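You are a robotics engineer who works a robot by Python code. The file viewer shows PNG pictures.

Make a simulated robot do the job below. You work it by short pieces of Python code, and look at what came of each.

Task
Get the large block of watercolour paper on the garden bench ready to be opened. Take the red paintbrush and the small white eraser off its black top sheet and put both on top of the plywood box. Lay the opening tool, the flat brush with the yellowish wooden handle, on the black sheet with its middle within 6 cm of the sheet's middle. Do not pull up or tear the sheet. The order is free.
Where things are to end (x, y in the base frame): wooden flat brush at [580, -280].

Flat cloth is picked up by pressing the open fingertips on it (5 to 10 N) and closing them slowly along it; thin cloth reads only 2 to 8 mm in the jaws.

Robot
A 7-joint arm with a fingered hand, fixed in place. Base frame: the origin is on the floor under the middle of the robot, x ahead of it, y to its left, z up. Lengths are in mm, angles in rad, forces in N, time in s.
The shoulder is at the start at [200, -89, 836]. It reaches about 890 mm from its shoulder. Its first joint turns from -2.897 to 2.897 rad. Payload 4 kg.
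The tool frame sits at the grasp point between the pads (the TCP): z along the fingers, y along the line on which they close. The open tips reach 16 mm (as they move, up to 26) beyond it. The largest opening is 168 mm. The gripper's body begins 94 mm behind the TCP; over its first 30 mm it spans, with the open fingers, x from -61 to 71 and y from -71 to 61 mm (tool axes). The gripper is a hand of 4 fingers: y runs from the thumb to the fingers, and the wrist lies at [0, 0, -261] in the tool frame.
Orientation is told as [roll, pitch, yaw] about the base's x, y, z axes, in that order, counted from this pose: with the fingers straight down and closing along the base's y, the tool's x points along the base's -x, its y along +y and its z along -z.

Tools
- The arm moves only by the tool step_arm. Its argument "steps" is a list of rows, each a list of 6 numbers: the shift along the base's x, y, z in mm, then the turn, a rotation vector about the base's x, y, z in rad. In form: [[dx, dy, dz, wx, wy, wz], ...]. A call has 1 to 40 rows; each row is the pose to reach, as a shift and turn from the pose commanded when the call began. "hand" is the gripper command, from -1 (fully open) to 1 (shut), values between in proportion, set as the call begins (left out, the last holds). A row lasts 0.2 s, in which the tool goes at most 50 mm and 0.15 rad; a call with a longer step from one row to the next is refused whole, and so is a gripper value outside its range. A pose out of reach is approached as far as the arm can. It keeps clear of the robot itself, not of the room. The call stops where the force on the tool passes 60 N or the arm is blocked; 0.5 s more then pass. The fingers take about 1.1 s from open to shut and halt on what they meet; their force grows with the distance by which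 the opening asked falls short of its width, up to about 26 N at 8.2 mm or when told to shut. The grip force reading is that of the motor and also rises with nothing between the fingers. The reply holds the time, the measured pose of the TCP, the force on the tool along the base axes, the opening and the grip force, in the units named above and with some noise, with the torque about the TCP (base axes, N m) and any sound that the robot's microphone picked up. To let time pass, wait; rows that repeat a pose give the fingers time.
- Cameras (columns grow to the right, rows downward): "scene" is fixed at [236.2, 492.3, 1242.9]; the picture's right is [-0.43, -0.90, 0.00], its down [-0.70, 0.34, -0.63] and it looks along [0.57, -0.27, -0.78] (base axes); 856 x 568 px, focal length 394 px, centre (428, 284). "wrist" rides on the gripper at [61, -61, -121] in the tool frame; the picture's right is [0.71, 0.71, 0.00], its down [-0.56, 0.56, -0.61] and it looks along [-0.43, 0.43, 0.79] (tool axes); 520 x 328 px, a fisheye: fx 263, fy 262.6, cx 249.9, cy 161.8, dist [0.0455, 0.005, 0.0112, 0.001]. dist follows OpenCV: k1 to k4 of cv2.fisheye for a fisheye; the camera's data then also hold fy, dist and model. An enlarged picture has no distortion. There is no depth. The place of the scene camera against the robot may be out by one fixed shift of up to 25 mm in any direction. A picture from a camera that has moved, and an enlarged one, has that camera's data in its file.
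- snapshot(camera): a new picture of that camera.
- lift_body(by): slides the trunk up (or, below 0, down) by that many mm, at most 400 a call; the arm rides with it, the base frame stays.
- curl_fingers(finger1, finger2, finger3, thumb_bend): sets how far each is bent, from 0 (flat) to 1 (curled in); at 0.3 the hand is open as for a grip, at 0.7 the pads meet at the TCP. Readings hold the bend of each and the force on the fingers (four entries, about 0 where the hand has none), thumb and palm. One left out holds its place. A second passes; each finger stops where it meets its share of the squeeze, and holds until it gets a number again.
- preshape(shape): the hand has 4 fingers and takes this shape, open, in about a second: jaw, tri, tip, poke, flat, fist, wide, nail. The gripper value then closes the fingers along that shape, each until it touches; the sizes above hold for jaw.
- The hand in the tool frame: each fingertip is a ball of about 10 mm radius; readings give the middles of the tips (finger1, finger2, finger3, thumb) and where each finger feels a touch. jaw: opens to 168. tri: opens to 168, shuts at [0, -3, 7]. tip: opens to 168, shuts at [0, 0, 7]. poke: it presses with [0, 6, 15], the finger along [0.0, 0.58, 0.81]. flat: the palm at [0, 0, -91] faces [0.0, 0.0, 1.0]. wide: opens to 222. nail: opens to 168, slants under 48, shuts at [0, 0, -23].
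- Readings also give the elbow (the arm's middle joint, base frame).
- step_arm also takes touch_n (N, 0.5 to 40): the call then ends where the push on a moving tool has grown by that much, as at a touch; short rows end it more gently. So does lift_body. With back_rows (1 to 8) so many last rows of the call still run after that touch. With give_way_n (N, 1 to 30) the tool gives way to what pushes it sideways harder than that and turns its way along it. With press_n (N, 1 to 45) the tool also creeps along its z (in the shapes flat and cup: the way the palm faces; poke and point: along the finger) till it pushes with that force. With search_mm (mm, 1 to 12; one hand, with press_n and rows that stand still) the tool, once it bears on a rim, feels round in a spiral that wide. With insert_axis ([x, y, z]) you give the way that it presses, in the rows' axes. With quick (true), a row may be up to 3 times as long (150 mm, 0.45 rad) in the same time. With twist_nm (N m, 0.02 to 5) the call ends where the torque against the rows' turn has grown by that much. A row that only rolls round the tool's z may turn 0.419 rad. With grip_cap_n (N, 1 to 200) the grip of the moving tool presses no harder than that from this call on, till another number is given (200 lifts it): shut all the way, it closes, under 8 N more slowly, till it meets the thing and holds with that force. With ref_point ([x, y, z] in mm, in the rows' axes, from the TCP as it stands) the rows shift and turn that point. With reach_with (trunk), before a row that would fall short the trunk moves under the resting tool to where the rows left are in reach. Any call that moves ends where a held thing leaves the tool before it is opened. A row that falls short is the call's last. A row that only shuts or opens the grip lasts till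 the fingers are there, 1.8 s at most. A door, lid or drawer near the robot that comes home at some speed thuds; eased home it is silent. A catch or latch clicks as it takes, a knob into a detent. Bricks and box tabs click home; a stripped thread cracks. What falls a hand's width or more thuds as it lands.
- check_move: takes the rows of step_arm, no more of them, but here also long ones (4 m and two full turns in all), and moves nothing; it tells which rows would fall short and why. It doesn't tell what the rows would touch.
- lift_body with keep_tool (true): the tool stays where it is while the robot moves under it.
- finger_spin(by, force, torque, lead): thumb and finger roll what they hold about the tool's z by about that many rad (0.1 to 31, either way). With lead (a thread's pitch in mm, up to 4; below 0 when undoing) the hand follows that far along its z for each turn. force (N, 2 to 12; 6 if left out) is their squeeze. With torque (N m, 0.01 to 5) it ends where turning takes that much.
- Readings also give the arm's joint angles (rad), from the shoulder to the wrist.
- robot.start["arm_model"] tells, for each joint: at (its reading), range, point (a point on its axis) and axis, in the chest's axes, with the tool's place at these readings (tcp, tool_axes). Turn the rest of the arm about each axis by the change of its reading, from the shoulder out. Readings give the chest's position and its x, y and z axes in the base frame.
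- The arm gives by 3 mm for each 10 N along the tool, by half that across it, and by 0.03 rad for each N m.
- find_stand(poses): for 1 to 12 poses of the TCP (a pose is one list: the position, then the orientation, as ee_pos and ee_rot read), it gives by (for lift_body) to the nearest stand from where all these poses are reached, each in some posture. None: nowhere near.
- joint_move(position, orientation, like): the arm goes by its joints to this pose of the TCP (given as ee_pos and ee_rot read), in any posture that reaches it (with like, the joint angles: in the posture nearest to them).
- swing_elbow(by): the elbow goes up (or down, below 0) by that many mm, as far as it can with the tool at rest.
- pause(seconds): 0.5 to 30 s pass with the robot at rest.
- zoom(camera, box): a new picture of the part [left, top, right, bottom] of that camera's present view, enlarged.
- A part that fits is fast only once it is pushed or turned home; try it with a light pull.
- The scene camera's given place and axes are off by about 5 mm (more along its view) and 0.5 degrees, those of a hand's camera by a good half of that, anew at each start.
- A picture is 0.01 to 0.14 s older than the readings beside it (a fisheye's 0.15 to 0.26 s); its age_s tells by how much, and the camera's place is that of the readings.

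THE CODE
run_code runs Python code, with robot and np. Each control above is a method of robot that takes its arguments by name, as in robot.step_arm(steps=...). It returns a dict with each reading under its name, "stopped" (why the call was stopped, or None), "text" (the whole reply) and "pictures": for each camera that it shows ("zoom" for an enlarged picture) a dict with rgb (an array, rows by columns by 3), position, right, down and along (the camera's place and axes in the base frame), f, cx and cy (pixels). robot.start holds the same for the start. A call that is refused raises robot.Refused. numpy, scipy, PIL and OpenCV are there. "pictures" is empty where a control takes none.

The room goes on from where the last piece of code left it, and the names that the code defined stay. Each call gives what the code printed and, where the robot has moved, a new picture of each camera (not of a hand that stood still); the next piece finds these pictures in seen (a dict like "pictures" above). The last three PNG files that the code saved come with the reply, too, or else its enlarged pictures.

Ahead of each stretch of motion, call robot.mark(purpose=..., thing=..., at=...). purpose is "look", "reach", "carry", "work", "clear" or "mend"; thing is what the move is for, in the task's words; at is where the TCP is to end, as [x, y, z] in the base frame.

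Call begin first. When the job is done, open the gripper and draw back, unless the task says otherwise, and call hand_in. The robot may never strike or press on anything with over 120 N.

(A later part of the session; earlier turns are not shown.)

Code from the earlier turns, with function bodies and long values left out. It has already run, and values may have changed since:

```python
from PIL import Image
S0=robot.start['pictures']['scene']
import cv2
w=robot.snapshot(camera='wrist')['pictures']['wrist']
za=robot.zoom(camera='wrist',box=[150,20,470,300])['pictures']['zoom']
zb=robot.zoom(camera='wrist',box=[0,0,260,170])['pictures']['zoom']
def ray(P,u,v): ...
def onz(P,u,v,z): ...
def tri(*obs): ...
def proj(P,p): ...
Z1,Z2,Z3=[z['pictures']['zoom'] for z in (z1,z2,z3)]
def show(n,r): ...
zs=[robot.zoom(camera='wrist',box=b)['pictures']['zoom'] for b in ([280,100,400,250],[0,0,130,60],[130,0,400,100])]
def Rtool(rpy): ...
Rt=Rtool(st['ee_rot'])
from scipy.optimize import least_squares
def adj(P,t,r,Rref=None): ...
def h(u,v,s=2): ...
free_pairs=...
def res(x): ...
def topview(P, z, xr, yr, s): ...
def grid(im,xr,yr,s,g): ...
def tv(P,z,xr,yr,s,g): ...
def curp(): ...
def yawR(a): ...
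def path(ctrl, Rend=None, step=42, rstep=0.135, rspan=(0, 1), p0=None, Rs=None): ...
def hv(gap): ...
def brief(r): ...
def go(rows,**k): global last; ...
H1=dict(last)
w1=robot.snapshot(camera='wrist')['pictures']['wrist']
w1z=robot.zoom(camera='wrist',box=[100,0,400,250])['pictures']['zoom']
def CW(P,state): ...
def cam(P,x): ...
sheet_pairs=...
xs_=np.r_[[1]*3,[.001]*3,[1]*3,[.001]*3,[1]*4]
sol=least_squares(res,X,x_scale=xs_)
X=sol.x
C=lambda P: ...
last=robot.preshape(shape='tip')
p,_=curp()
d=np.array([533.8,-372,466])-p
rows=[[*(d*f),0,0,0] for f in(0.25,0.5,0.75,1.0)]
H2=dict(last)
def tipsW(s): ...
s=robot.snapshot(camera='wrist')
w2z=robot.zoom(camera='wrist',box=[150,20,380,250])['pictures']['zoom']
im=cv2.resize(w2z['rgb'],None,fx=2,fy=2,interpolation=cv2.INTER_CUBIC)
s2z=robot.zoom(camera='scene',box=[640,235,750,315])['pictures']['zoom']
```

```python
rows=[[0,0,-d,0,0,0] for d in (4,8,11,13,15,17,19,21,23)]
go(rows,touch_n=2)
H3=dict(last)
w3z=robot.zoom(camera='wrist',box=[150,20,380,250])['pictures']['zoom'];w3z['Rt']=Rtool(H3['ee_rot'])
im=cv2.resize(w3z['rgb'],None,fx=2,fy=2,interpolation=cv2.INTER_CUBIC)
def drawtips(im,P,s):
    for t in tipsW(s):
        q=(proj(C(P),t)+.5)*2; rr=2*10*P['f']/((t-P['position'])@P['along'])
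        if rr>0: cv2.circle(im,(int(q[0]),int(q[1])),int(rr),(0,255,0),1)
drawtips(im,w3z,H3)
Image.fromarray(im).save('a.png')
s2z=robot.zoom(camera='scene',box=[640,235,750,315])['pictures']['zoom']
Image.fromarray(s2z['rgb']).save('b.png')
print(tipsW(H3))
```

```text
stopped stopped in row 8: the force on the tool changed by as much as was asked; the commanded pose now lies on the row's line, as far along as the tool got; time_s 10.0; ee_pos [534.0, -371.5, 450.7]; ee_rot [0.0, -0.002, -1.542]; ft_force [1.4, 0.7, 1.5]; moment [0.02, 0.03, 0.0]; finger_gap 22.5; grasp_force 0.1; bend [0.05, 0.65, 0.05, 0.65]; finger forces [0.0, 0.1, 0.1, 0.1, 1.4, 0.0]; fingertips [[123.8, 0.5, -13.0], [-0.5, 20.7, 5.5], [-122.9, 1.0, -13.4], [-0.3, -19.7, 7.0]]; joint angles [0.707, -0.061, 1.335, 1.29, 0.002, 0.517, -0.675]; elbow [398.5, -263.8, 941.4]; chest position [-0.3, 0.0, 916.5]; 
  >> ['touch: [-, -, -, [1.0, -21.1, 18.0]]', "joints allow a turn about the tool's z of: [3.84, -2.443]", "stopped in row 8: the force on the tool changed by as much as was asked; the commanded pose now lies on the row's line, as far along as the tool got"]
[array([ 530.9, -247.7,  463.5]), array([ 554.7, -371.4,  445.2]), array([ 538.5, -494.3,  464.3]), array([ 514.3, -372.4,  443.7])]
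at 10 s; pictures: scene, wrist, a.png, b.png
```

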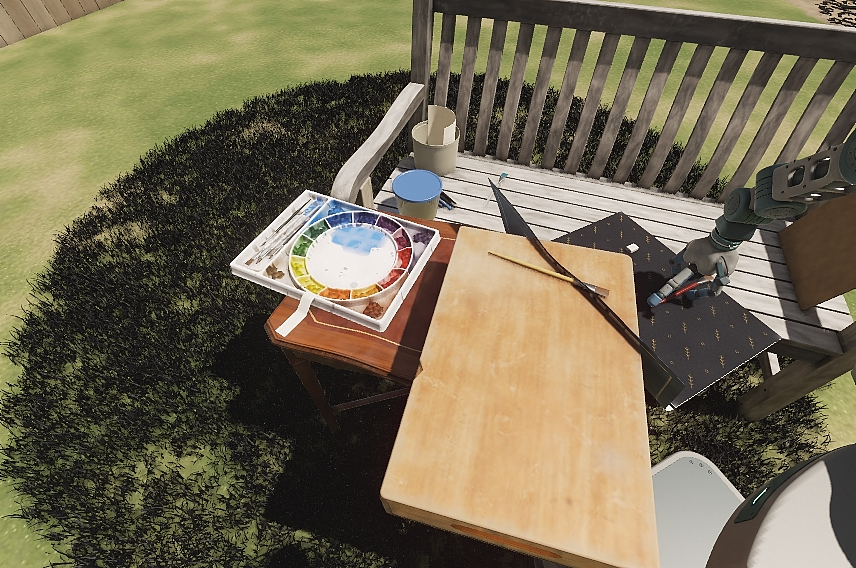

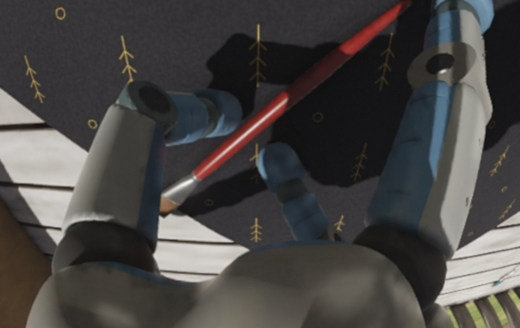

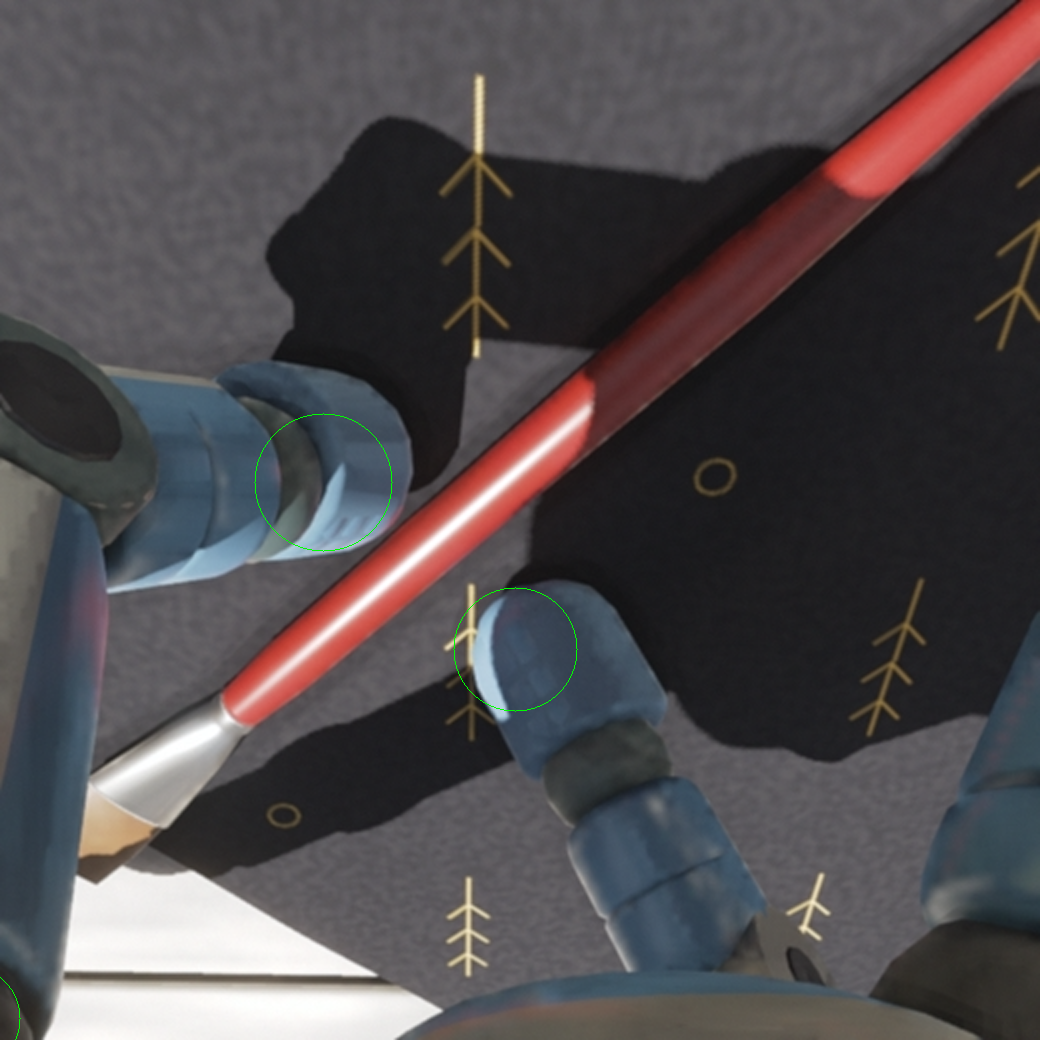

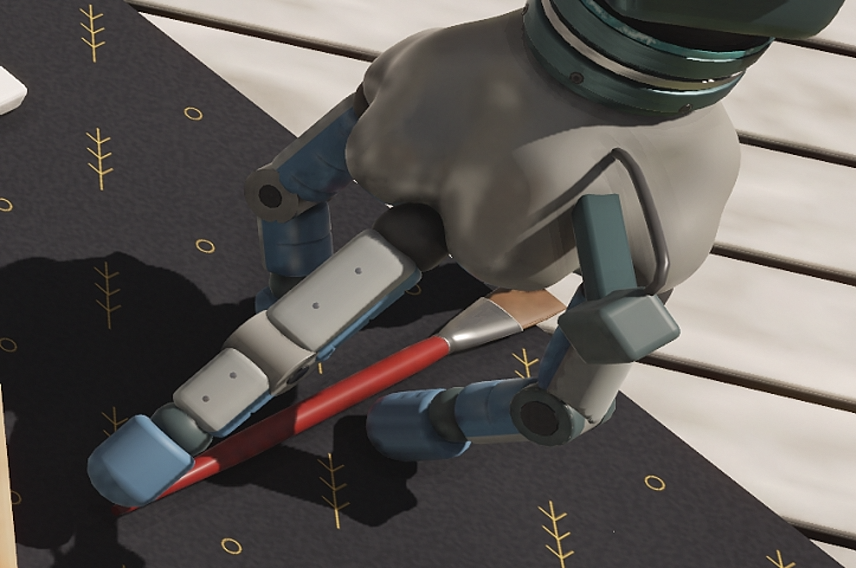

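```python
go([[0,0,0,0,0,0]]*3,hand=1,grip_cap_n=6)
def look(box=[150,20,380,250],sbox=None,tips=True):
    P=robot.zoom(camera='wrist',box=box)['pictures']['zoom'];P['Rt']=Rtool(last['ee_rot'])
    im=cv2.resize(P['rgb'],None,fx=2,fy=2,interpolation=cv2.INTER_CUBIC)
    if tips: drawtips(im,P,last)
    Image.fromarray(im).save('a.png')
    if sbox is None:
        c=proj(C(S0),last['ee_pos']); dist=(np.array(last['ee_pos'])-S0['position'])@S0['along']; hw=min(110,170*394/dist)
        sbox=[int(c[0]-hw),int(c[1]-hw*.7),int(c[0]+hw),int(c[1]+hw*.63)]
    Q=robot.zoom(camera='scene',box=sbox)['pictures']['zoom'];Image.fromarray(Q['rgb']).save('b.png')
    return P,Q
_=look()
```

```text
stopped None; time_s 11.7; ee_pos [533.7, -371.0, 451.6]; ee_rot [0.0, -0.002, -1.542]; ft_force [0.5, 0.4, 4.4]; moment [0.01, 0.0, 0.0]; finger_gap 0.2; grasp_force 5.2; bend [0.15, 0.72, 0.17, 0.7]; finger forces [0.0, 3.7, 0.0, 0.1, 3.9, 0.1]; fingertips [[112.8, 0.7, -3.8], [0.2, 5.7, 4.7], [-111.1, 0.0, -2.2], [0.3, -4.7, 4.6]]; joint angles [0.707, -0.061, 1.33, 1.293, 0.002, 0.517, -0.675]; elbow [397.5, -263.7, 943.4]; chest position [-0.4, 0.1, 916.5]; 
  >> ['mean force: [-1.68, -0.05, 4.1]', 'touch: [-, [-0.7, 4.5, 10.6], -, [-0.9, -0.8, 10.2]]', "joints allow a turn about the tool's z of: [3.84, -2.443]"]
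at 12 s; pictures: scene, wrist, a.png, b.png
```

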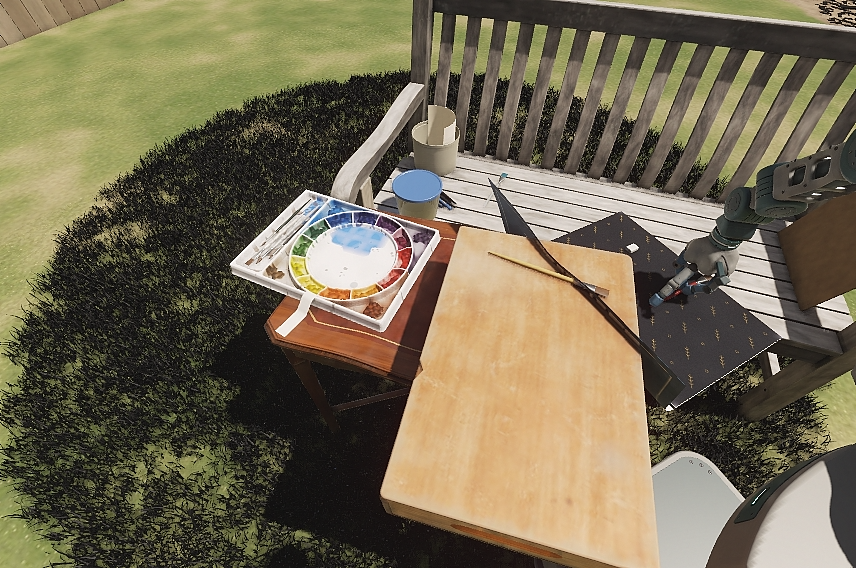

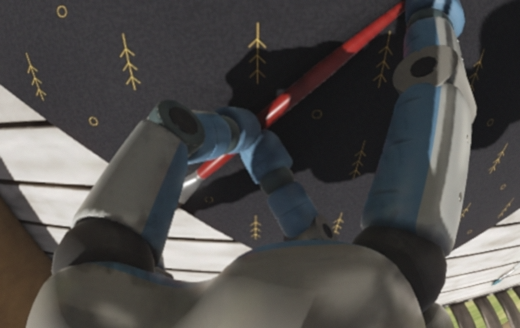

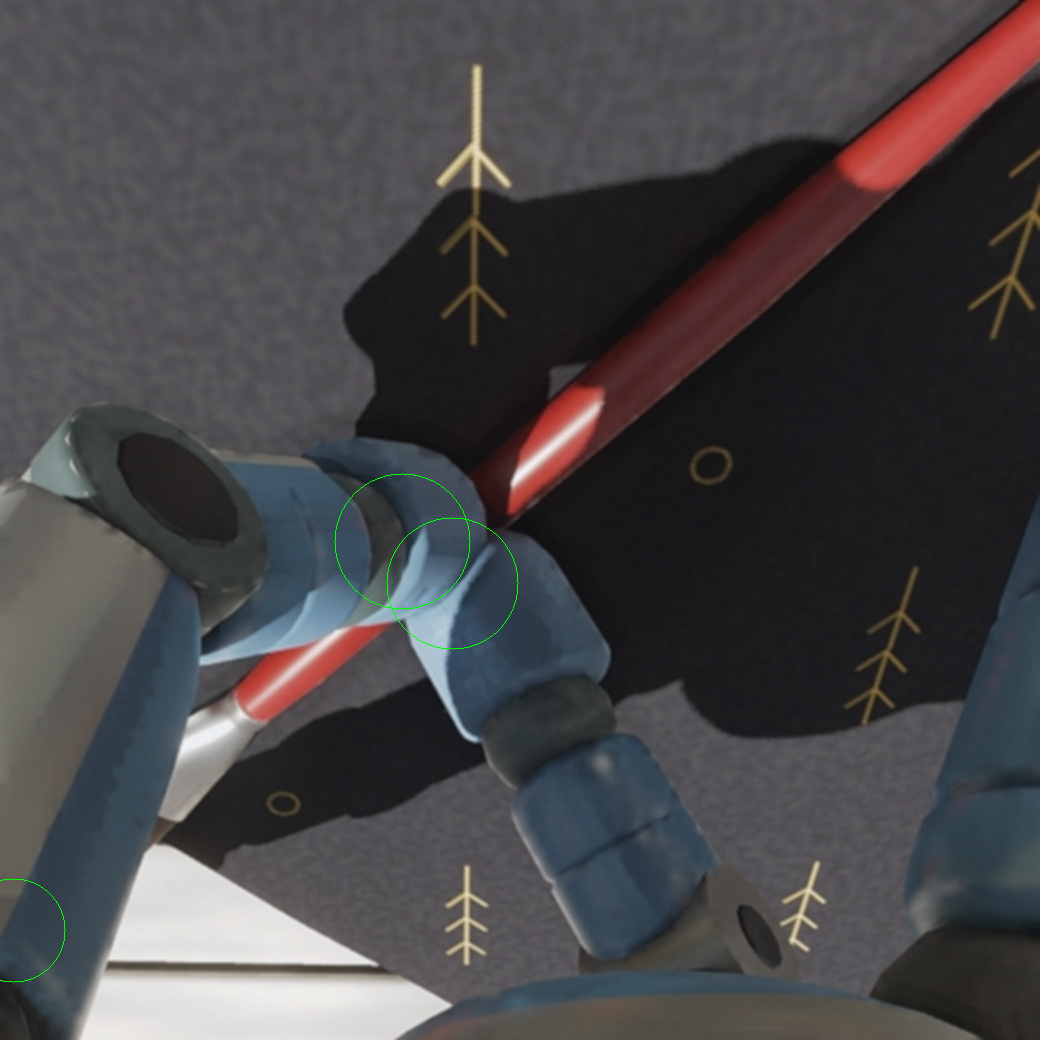

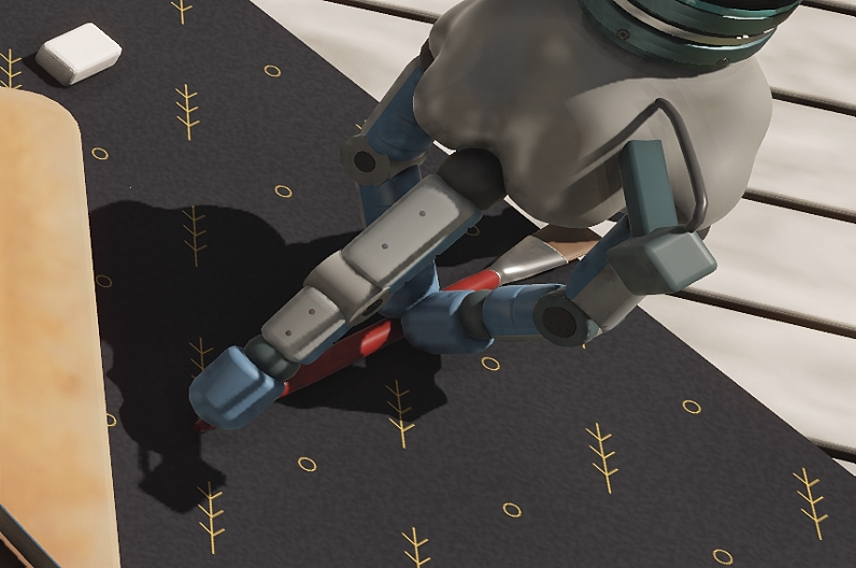

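```python
_=look(box=[205,85,305,185],sbox=[670,272,712,300],tips=False)
```

```text
at 12 s; pictures: a.png, b.png
```

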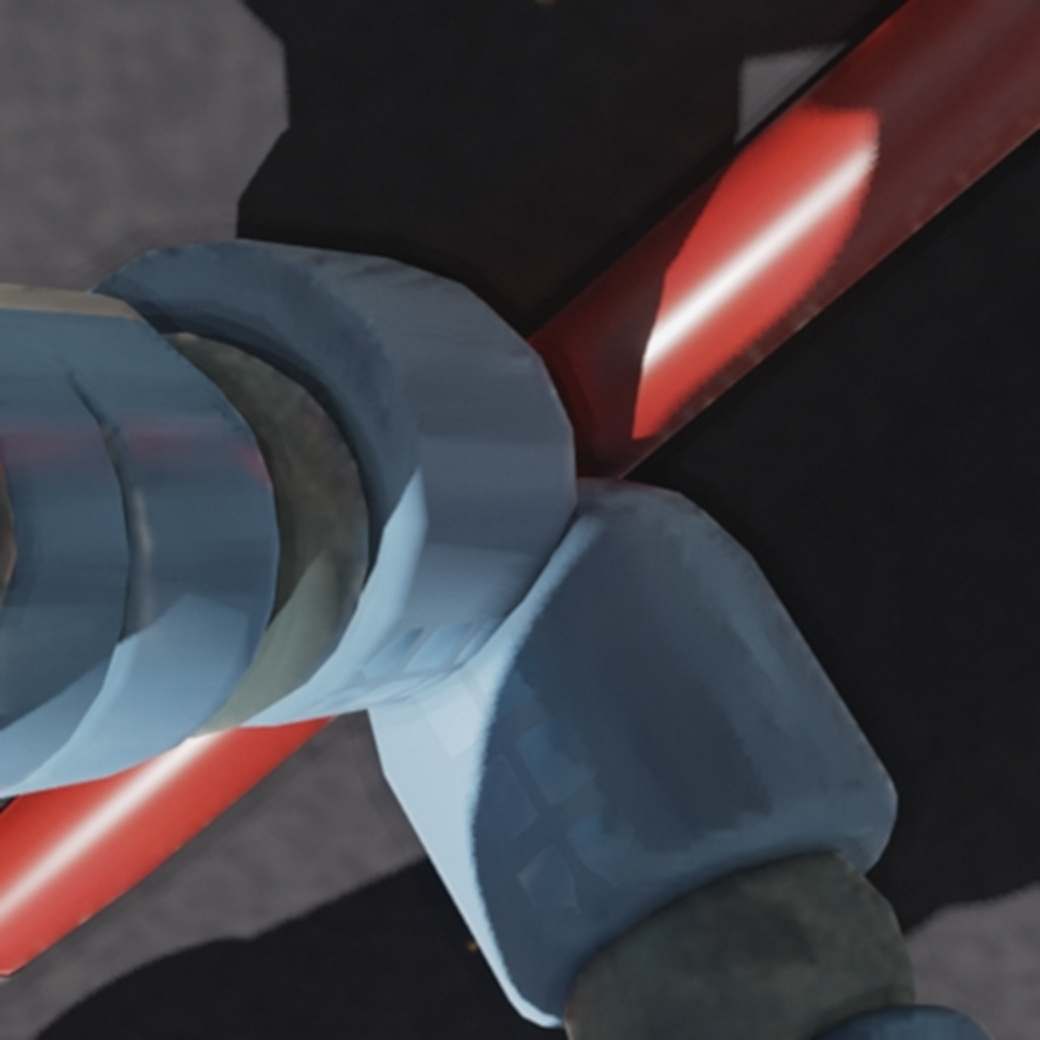

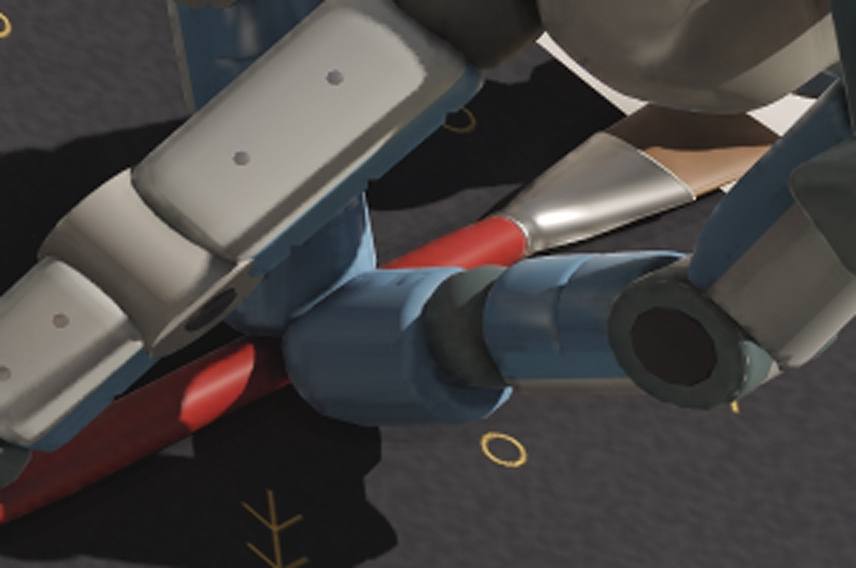

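```python
ims=[]
for z in (400,410,420):
    xr,yr=(480,860),(-620,-420)
    a=topview(C(Z1),z,xr,yr,2);b=topview(C(w1z),z,xr,yr,2);c=topview(C(zs[1]),z,xr,yr,2)
    g=lambda i:cv2.cvtColor(i,cv2.COLOR_RGB2GRAY)
    ims.append(np.dstack([g(a),g(b),g(c)]))
Image.fromarray(np.hstack(ims)).save('a.png')
Q=robot.zoom(camera='scene',box=[660,320,800,420])['pictures']['zoom'];Image.fromarray(Q['rgb']).save('b.png')
Zb=robot.zoom(camera='scene',box=[475,225,625,325])['pictures']['zoom']
Image.fromarray(tv(C(Zb),720,(440,700),(0,230),4,20)).save('c.png')
```

```text
at 12 s; pictures: a.png, b.png, c.png
```

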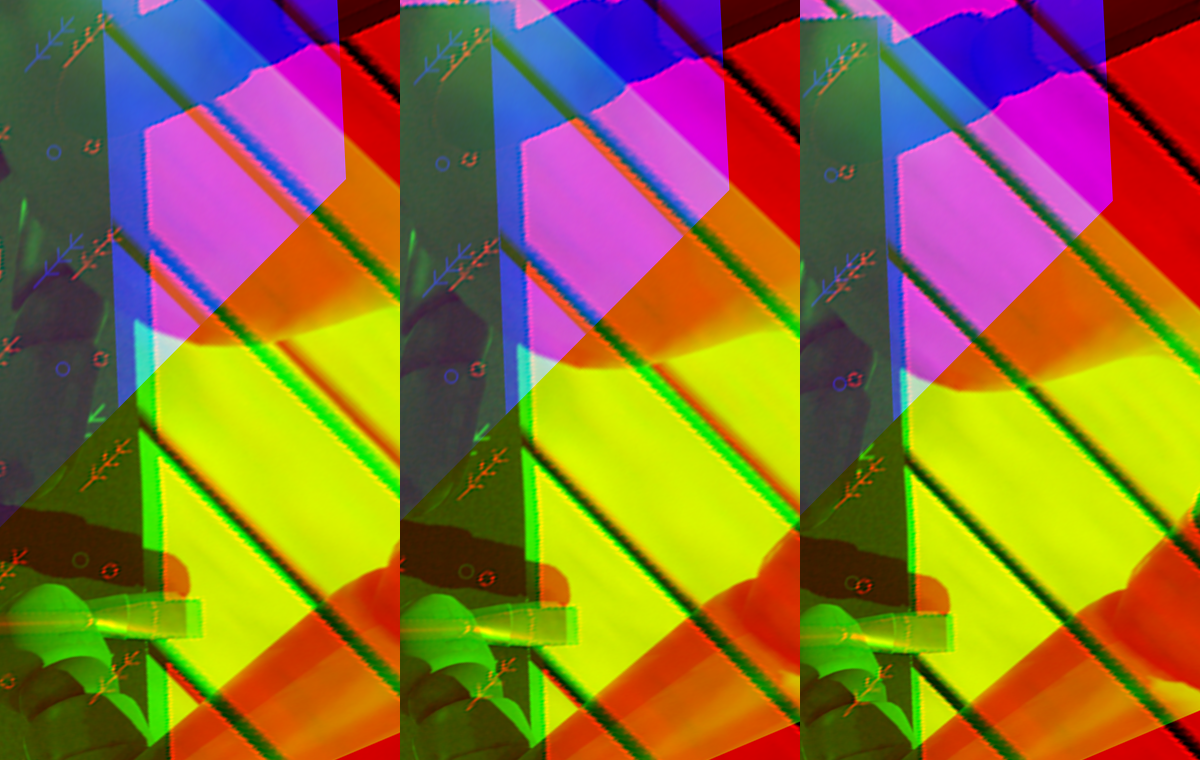

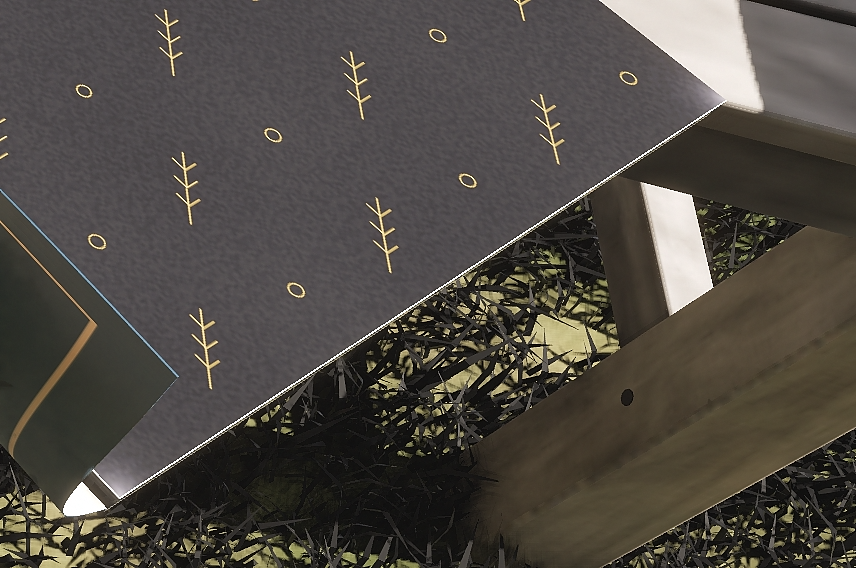

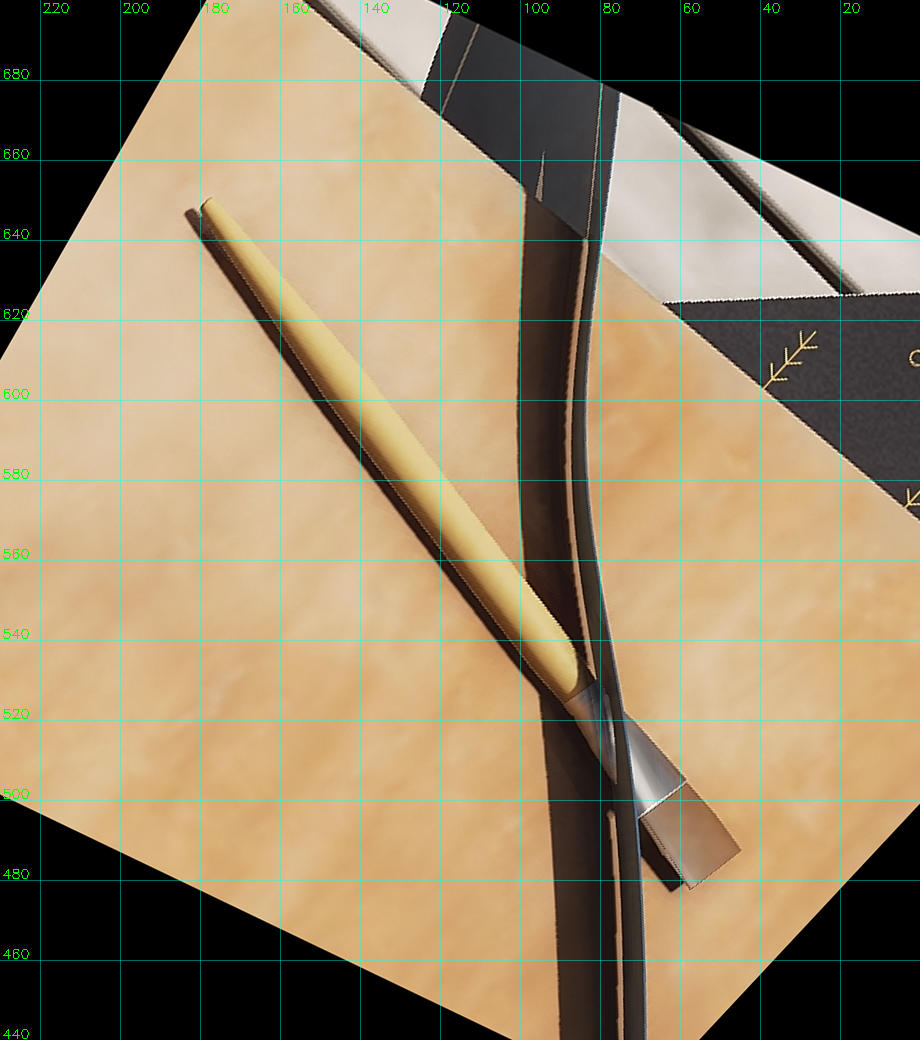

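```python
robot.mark(purpose='mend',thing='red paintbrush',at=[533.8,-366,424])
go([[0,0,2,0,0,0],[0,1,7,0.015,0,0],[0,3,12,0.035,0,0],[0,5,14,0.049,0,0]],hand=hv(40),grip_cap_n=200)
last=robot.preshape(shape='nail');brief(last)
go([[0,0,0,0,0,0]]*2,hand=hv(22))
print(tipsW(last))
P4,Q4=look()
print('red',)
```

```text
stopped None; time_s 13.2; ee_pos [534.2, -365.6, 464.1]; ee_rot [0.0, 0.047, -1.553]; ft_force [-0.3, 0.6, 0.5]; moment [0.01, 0.0, -0.01]; finger_gap 39.1; grasp_force 0.1; bend [0.05, 0.61, 0.05, 0.6]; finger forces [0.0, 0.0, 0.0, 0.1, 0.1, 0.0]; fingertips [[122.6, 0.1, -12.0], [0.1, 28.5, 7.3], [-123.4, 0.1, -12.9], [0.0, -28.7, 6.2]]; joint angles [0.714, -0.051, 1.302, 1.297, -0.044, 0.574, -0.66]; elbow [392.4, -269.6, 951.9]; chest position [-0.2, -0.1, 916.5]; 
  >> ["joints allow a turn about the tool's z of: [3.84, -2.443]"]
stopped None; time_s 14.1; ee_pos [534.2, -365.6, 464.0]; ee_rot [0.0, 0.048, -1.549]; ft_force [-0.6, 0.2, 0.3]; moment [0.01, 0.0, 0.0]; finger_gap 166.6; grasp_force 0.1; bend [0.05, 0.31, 0.05, 0.3]; finger forces [0.0, 0.0, 0.0, 0.1, 0.0, 0.1]; fingertips [[123.7, 0.0, -11.9], [0.0, 91.9, 6.9], [-123.4, 0.1, -12.9], [-0.8, -91.7, 7.2]]; joint angles [0.714, -0.051, 1.302, 1.297, -0.044, 0.574, -0.661]; elbow [392.4, -269.6, 951.9]; chest position [-0.3, -0.1, 916.5]; 
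stopped None; time_s 17.2; ee_pos [534.3, -365.6, 463.9]; ee_rot [0.0, 0.048, -1.549]; ft_force [0.7, -0.2, -0.1]; moment [0.01, -0.01, -0.05]; finger_gap 21.2; grasp_force 0.0; bend [0.05, 0.72, 0.05, 0.5]; finger forces [0.0, 0.0, 0.0, 0.0, 0.0, 0.1]; fingertips [[124.2, 0.5, -13.4], [-0.4, 20.2, -22.9], [-123.5, 0.0, -12.2], [0.5, -20.2, -24.2]]; joint angles [0.714, -0.051, 1.302, 1.297, -0.044, 0.574, -0.661]; elbow [392.4, -269.6, 951.9]; chest position [-0.3, -0.1, 916.5]; 
  >> ['mean force: [0.03, -0.1, 0.16]', "joints allow a turn about the tool's z of: [3.84, -2.443]"]
[array([ 532.1, -242.2,  483.2]), array([ 554.5, -366.7,  486.8]), array([ 537. , -489.5,  470.2]), array([ 514.1, -366.7,  488.1])]
red
at 17 s; pictures: scene, wrist, a.png, b.png
```

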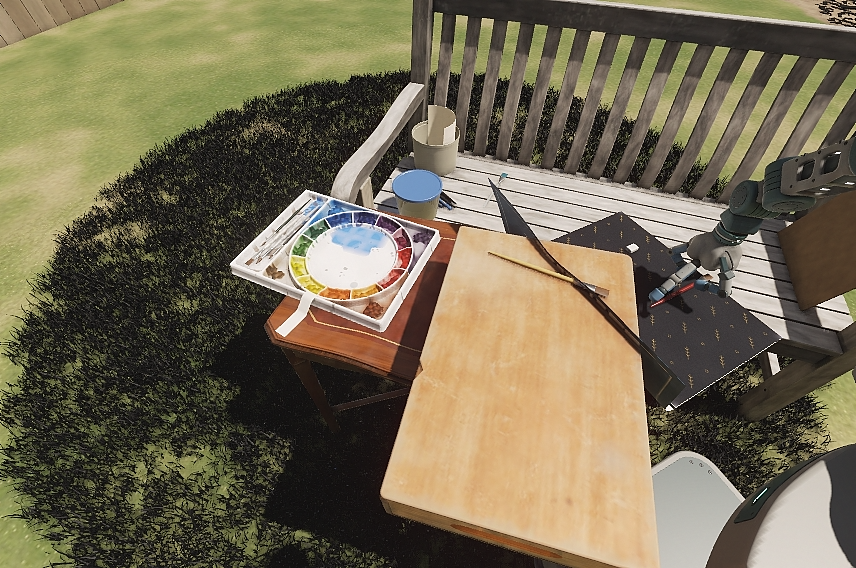

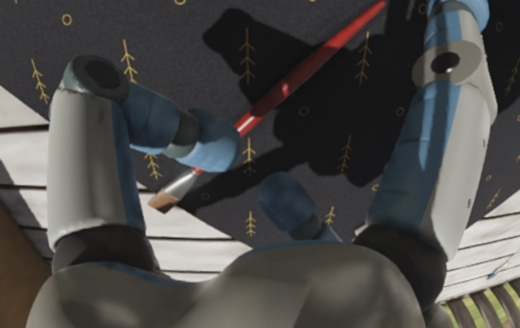

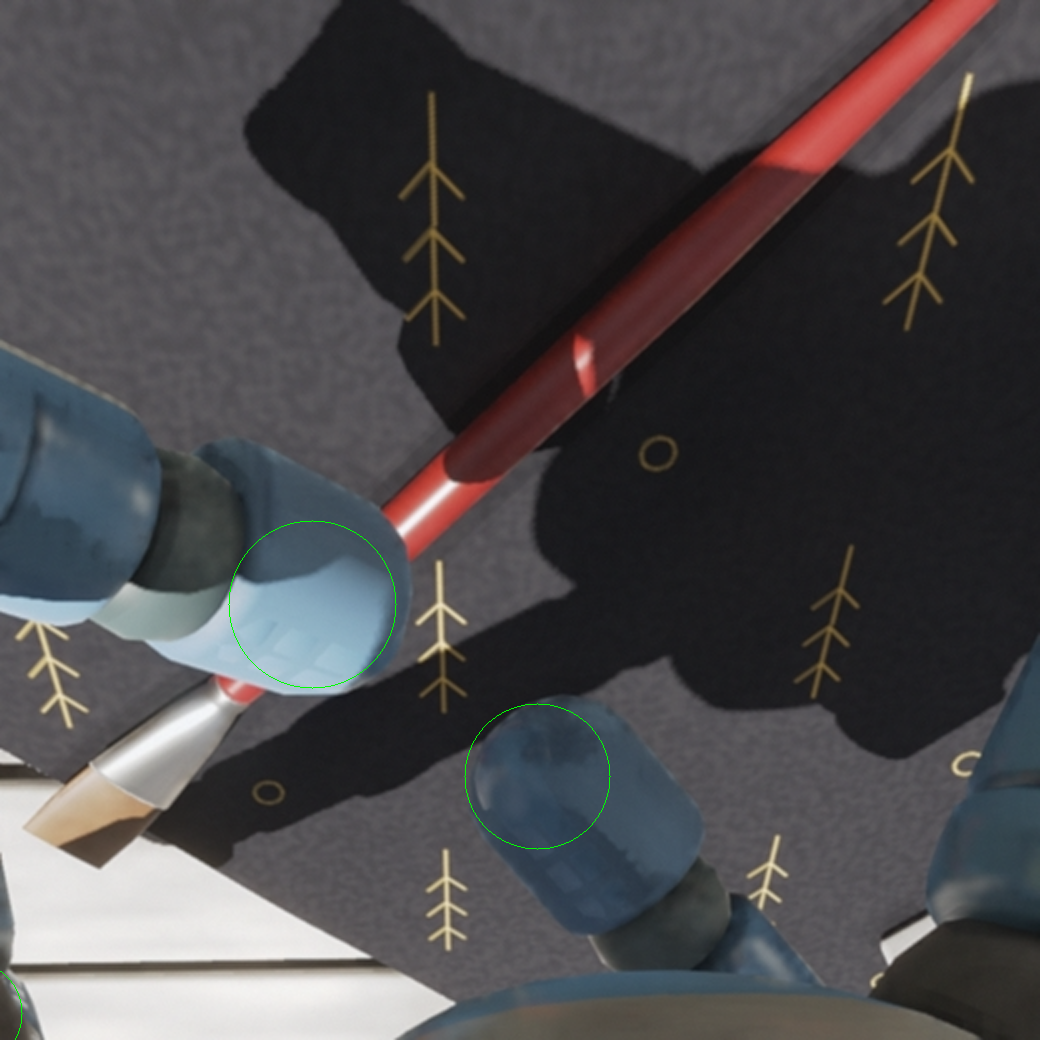

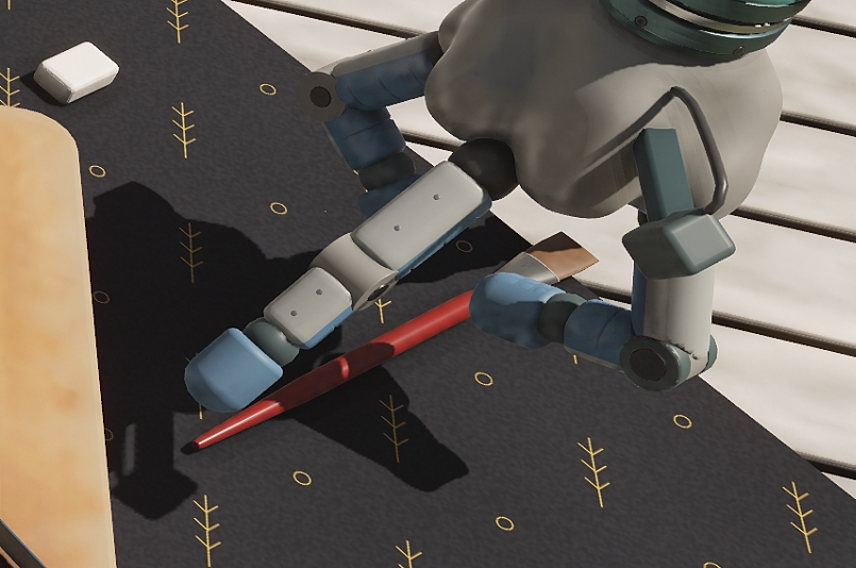

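```python
print([onz(C(P4),*h(u,v),438.6) for u,v in[(950,12),(785,168),(415,520),(128,785),(62,848)]])
print([onz(C(Q4),u,v,438.6) for u,v in[(194,445),(340,370),(460,312),(580,247)]])
p,Rs=curp()
d=np.array([534.7,-377,436])-p
rv=np.array([0,0,np.deg2rad(-7)])
rows=[[d[0]*f,d[1]*f,d[2]*g,*(rv*f)] for f,g in((.3,.15),(.65,.35),(1,.6),(1,.85),(1,1))]
rows+=[[d[0],d[1],d[2]-k,*rv] for k in(3,5,7,9,11,13,15,17)]
go(rows,touch_n=2.5)
print(tipsW(last))
P5,Q5=look()
```

```text
[array([ 530.4, -270.5,  438.6]), array([ 531.3, -295.5,  438.6]), array([ 534.3, -369. ,  438.6]), array([ 536.5, -450.4,  438.6]), array([ 537.4, -474.3,  438.6])]
[array([ 531.8, -253.9,  438.6]), array([ 534.1, -333.5,  438.6]), array([ 534.8, -400.3,  438.6]), array([ 538.1, -472.8,  438.6])]
stopped stopped in row 13: the force on the tool changed by as much as was asked; the commanded pose now lies on the row's line, as far along as the tool got; time_s 20.8; ee_pos [535.9, -376.1, 422.7]; ee_rot [-0.003, 0.05, -1.667]; ft_force [-0.8, -0.7, 1.3]; moment [0.1, 0.0, 0.0]; finger_gap 21.2; grasp_force 0.0; bend [0.04, 0.72, 0.03, 0.5]; finger forces [0.0, 0.0, 0.2, 0.1, 0.1, 0.0]; fingertips [[125.6, -0.7, -13.2], [-0.4, 20.2, -22.9], [-124.2, 0.6, -12.8], [0.5, -20.2, -24.2]]; joint angles [0.705, -0.016, 1.477, 1.1, -0.049, 0.597, -0.567]; elbow [387.1, -272.9, 904.8]; chest position [-0.3, -0.1, 916.5]; 
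  >> ["joints allow a turn about the tool's z of: [3.665, -2.618]", "stopped in row 13: the force on the tool changed by as much as was asked; the commanded pose now lies on the row's line, as far along as the tool got"]
[array([ 547.2, -251.8,  442.2]), array([ 555.9, -379.6,  445.5]), array([ 524.6, -500.3,  429.3]), array([ 515.8, -374.9,  447. ])]
at 21 s; pictures: scene, wrist, a.png, b.png
```

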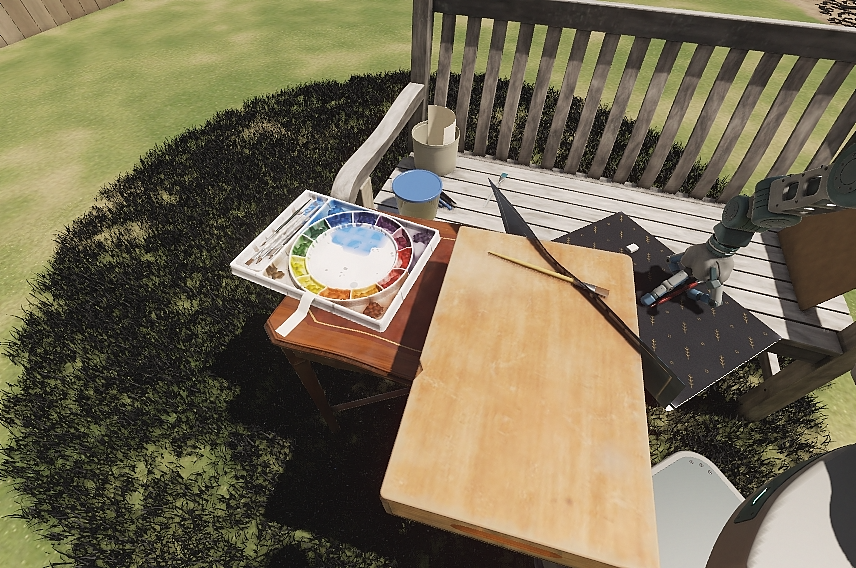

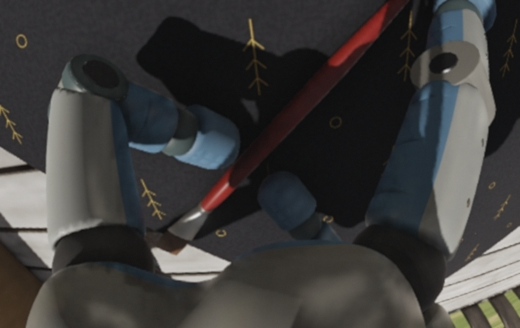

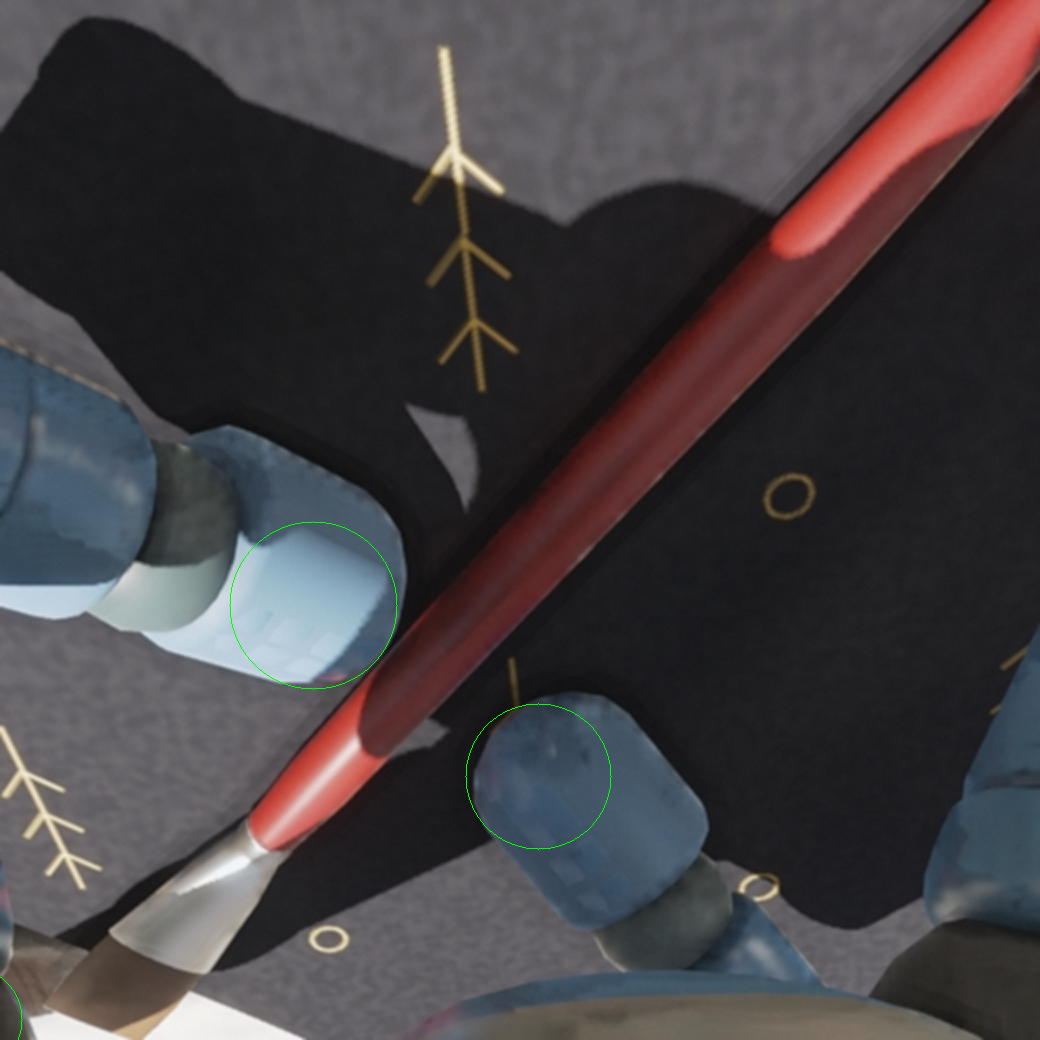

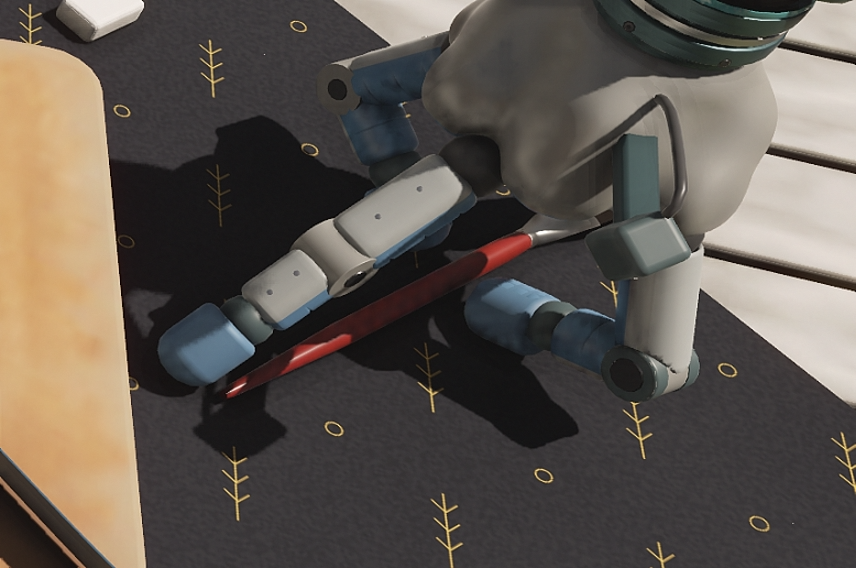

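```python
go([[0,0,0,0,0,0]]*5,press_n=4)
print(tipsW(last))
```

```text
stopped None; time_s 22.2; ee_pos [534.9, -377.3, 421.0]; ee_rot [-0.004, 0.056, -1.667]; ft_force [-0.8, 0.8, 1.4]; moment [0.12, -0.03, -0.04]; finger_gap 21.2; grasp_force 0.0; bend [0.04, 0.72, 0.0, 0.5]; finger forces [0.2, 0.1, 0.5, 0.1, 0.1, 0.0]; fingertips [[123.3, -0.3, -12.6], [-0.4, 20.2, -22.9], [-126.5, 0.2, -14.2], [0.5, -20.2, -24.2]]; joint angles [0.707, -0.014, 1.482, 1.089, -0.054, 0.604, -0.567]; elbow [392.0, -277.5, 902.4]; chest position [-0.4, 0.0, 916.5]; 
  >> ['mean force: [-0.2, -0.47, 3.02]', 'touch: [-, -, [-126.1, 0.2, -4.9], -]', "joints allow a turn about the tool's z of: [3.665, -2.618]"]
[array([ 546.4, -255.4,  440.5]), array([ 554.9, -380.9,  443.8]), array([ 522.9, -503.8,  428.1]), array([ 514.8, -376.2,  445.3])]
at 22 s; pictures: scene, wrist
```

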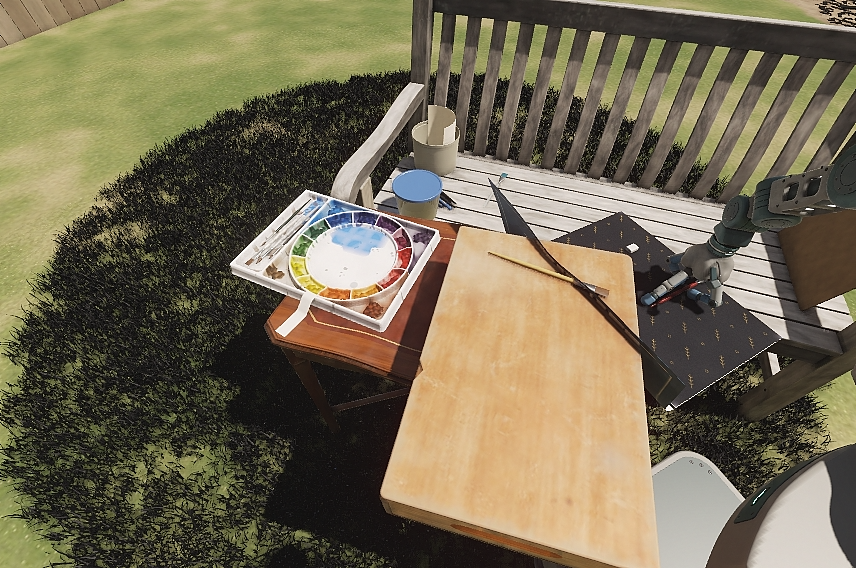

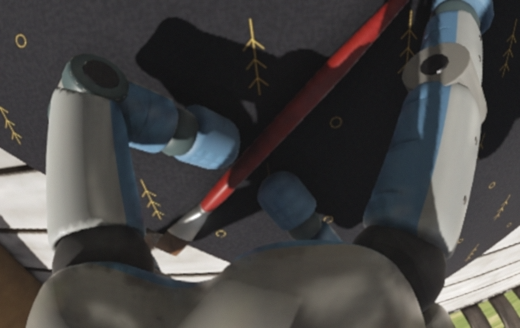

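```python
go([[0,0,0,0,0,0]]*5,hand=1,grip_cap_n=5,press_n=4)
print(tipsW(last))
P6,Q6=look()
```

```text
stopped None; time_s 24.4; ee_pos [536.3, -377.8, 424.2]; ee_rot [-0.002, 0.046, -1.666]; ft_force [-0.6, 1.0, 5.3]; moment [-0.15, 0.03, 0.06]; finger_gap 2.3; grasp_force 5.2; bend [0.05, 0.77, 0.09, 0.58]; finger forces [0.3, 5.4, 3.4, 0.0, 5.0, 0.0]; fingertips [[123.3, -0.3, -12.6], [-0.4, 11.2, -23.7], [-119.7, -1.1, -9.4], [0.1, -10.1, -22.9]]; joint angles [0.703, -0.016, 1.473, 1.101, -0.044, 0.593, -0.567]; elbow [392.7, -279.0, 907.0]; chest position [-0.6, 0.1, 916.5]; 
  >> ['mean force: [-0.57, 0.6, 5.84]', 'touch: [-, [-3.9, 6.4, -16.7], [-119.8, 0.1, -2.0], [3.4, -4.2, -14.6]]', "joints allow a turn about the tool's z of: [3.665, -2.618]"]
[array([ 547.7, -255.7,  442.5]), array([ 547.4, -380.4,  447.8]), array([ 523.8, -497.2,  428.1]), array([ 526.2, -377.8,  447.1])]
at 24 s; pictures: scene, wrist, a.png, b.png
```

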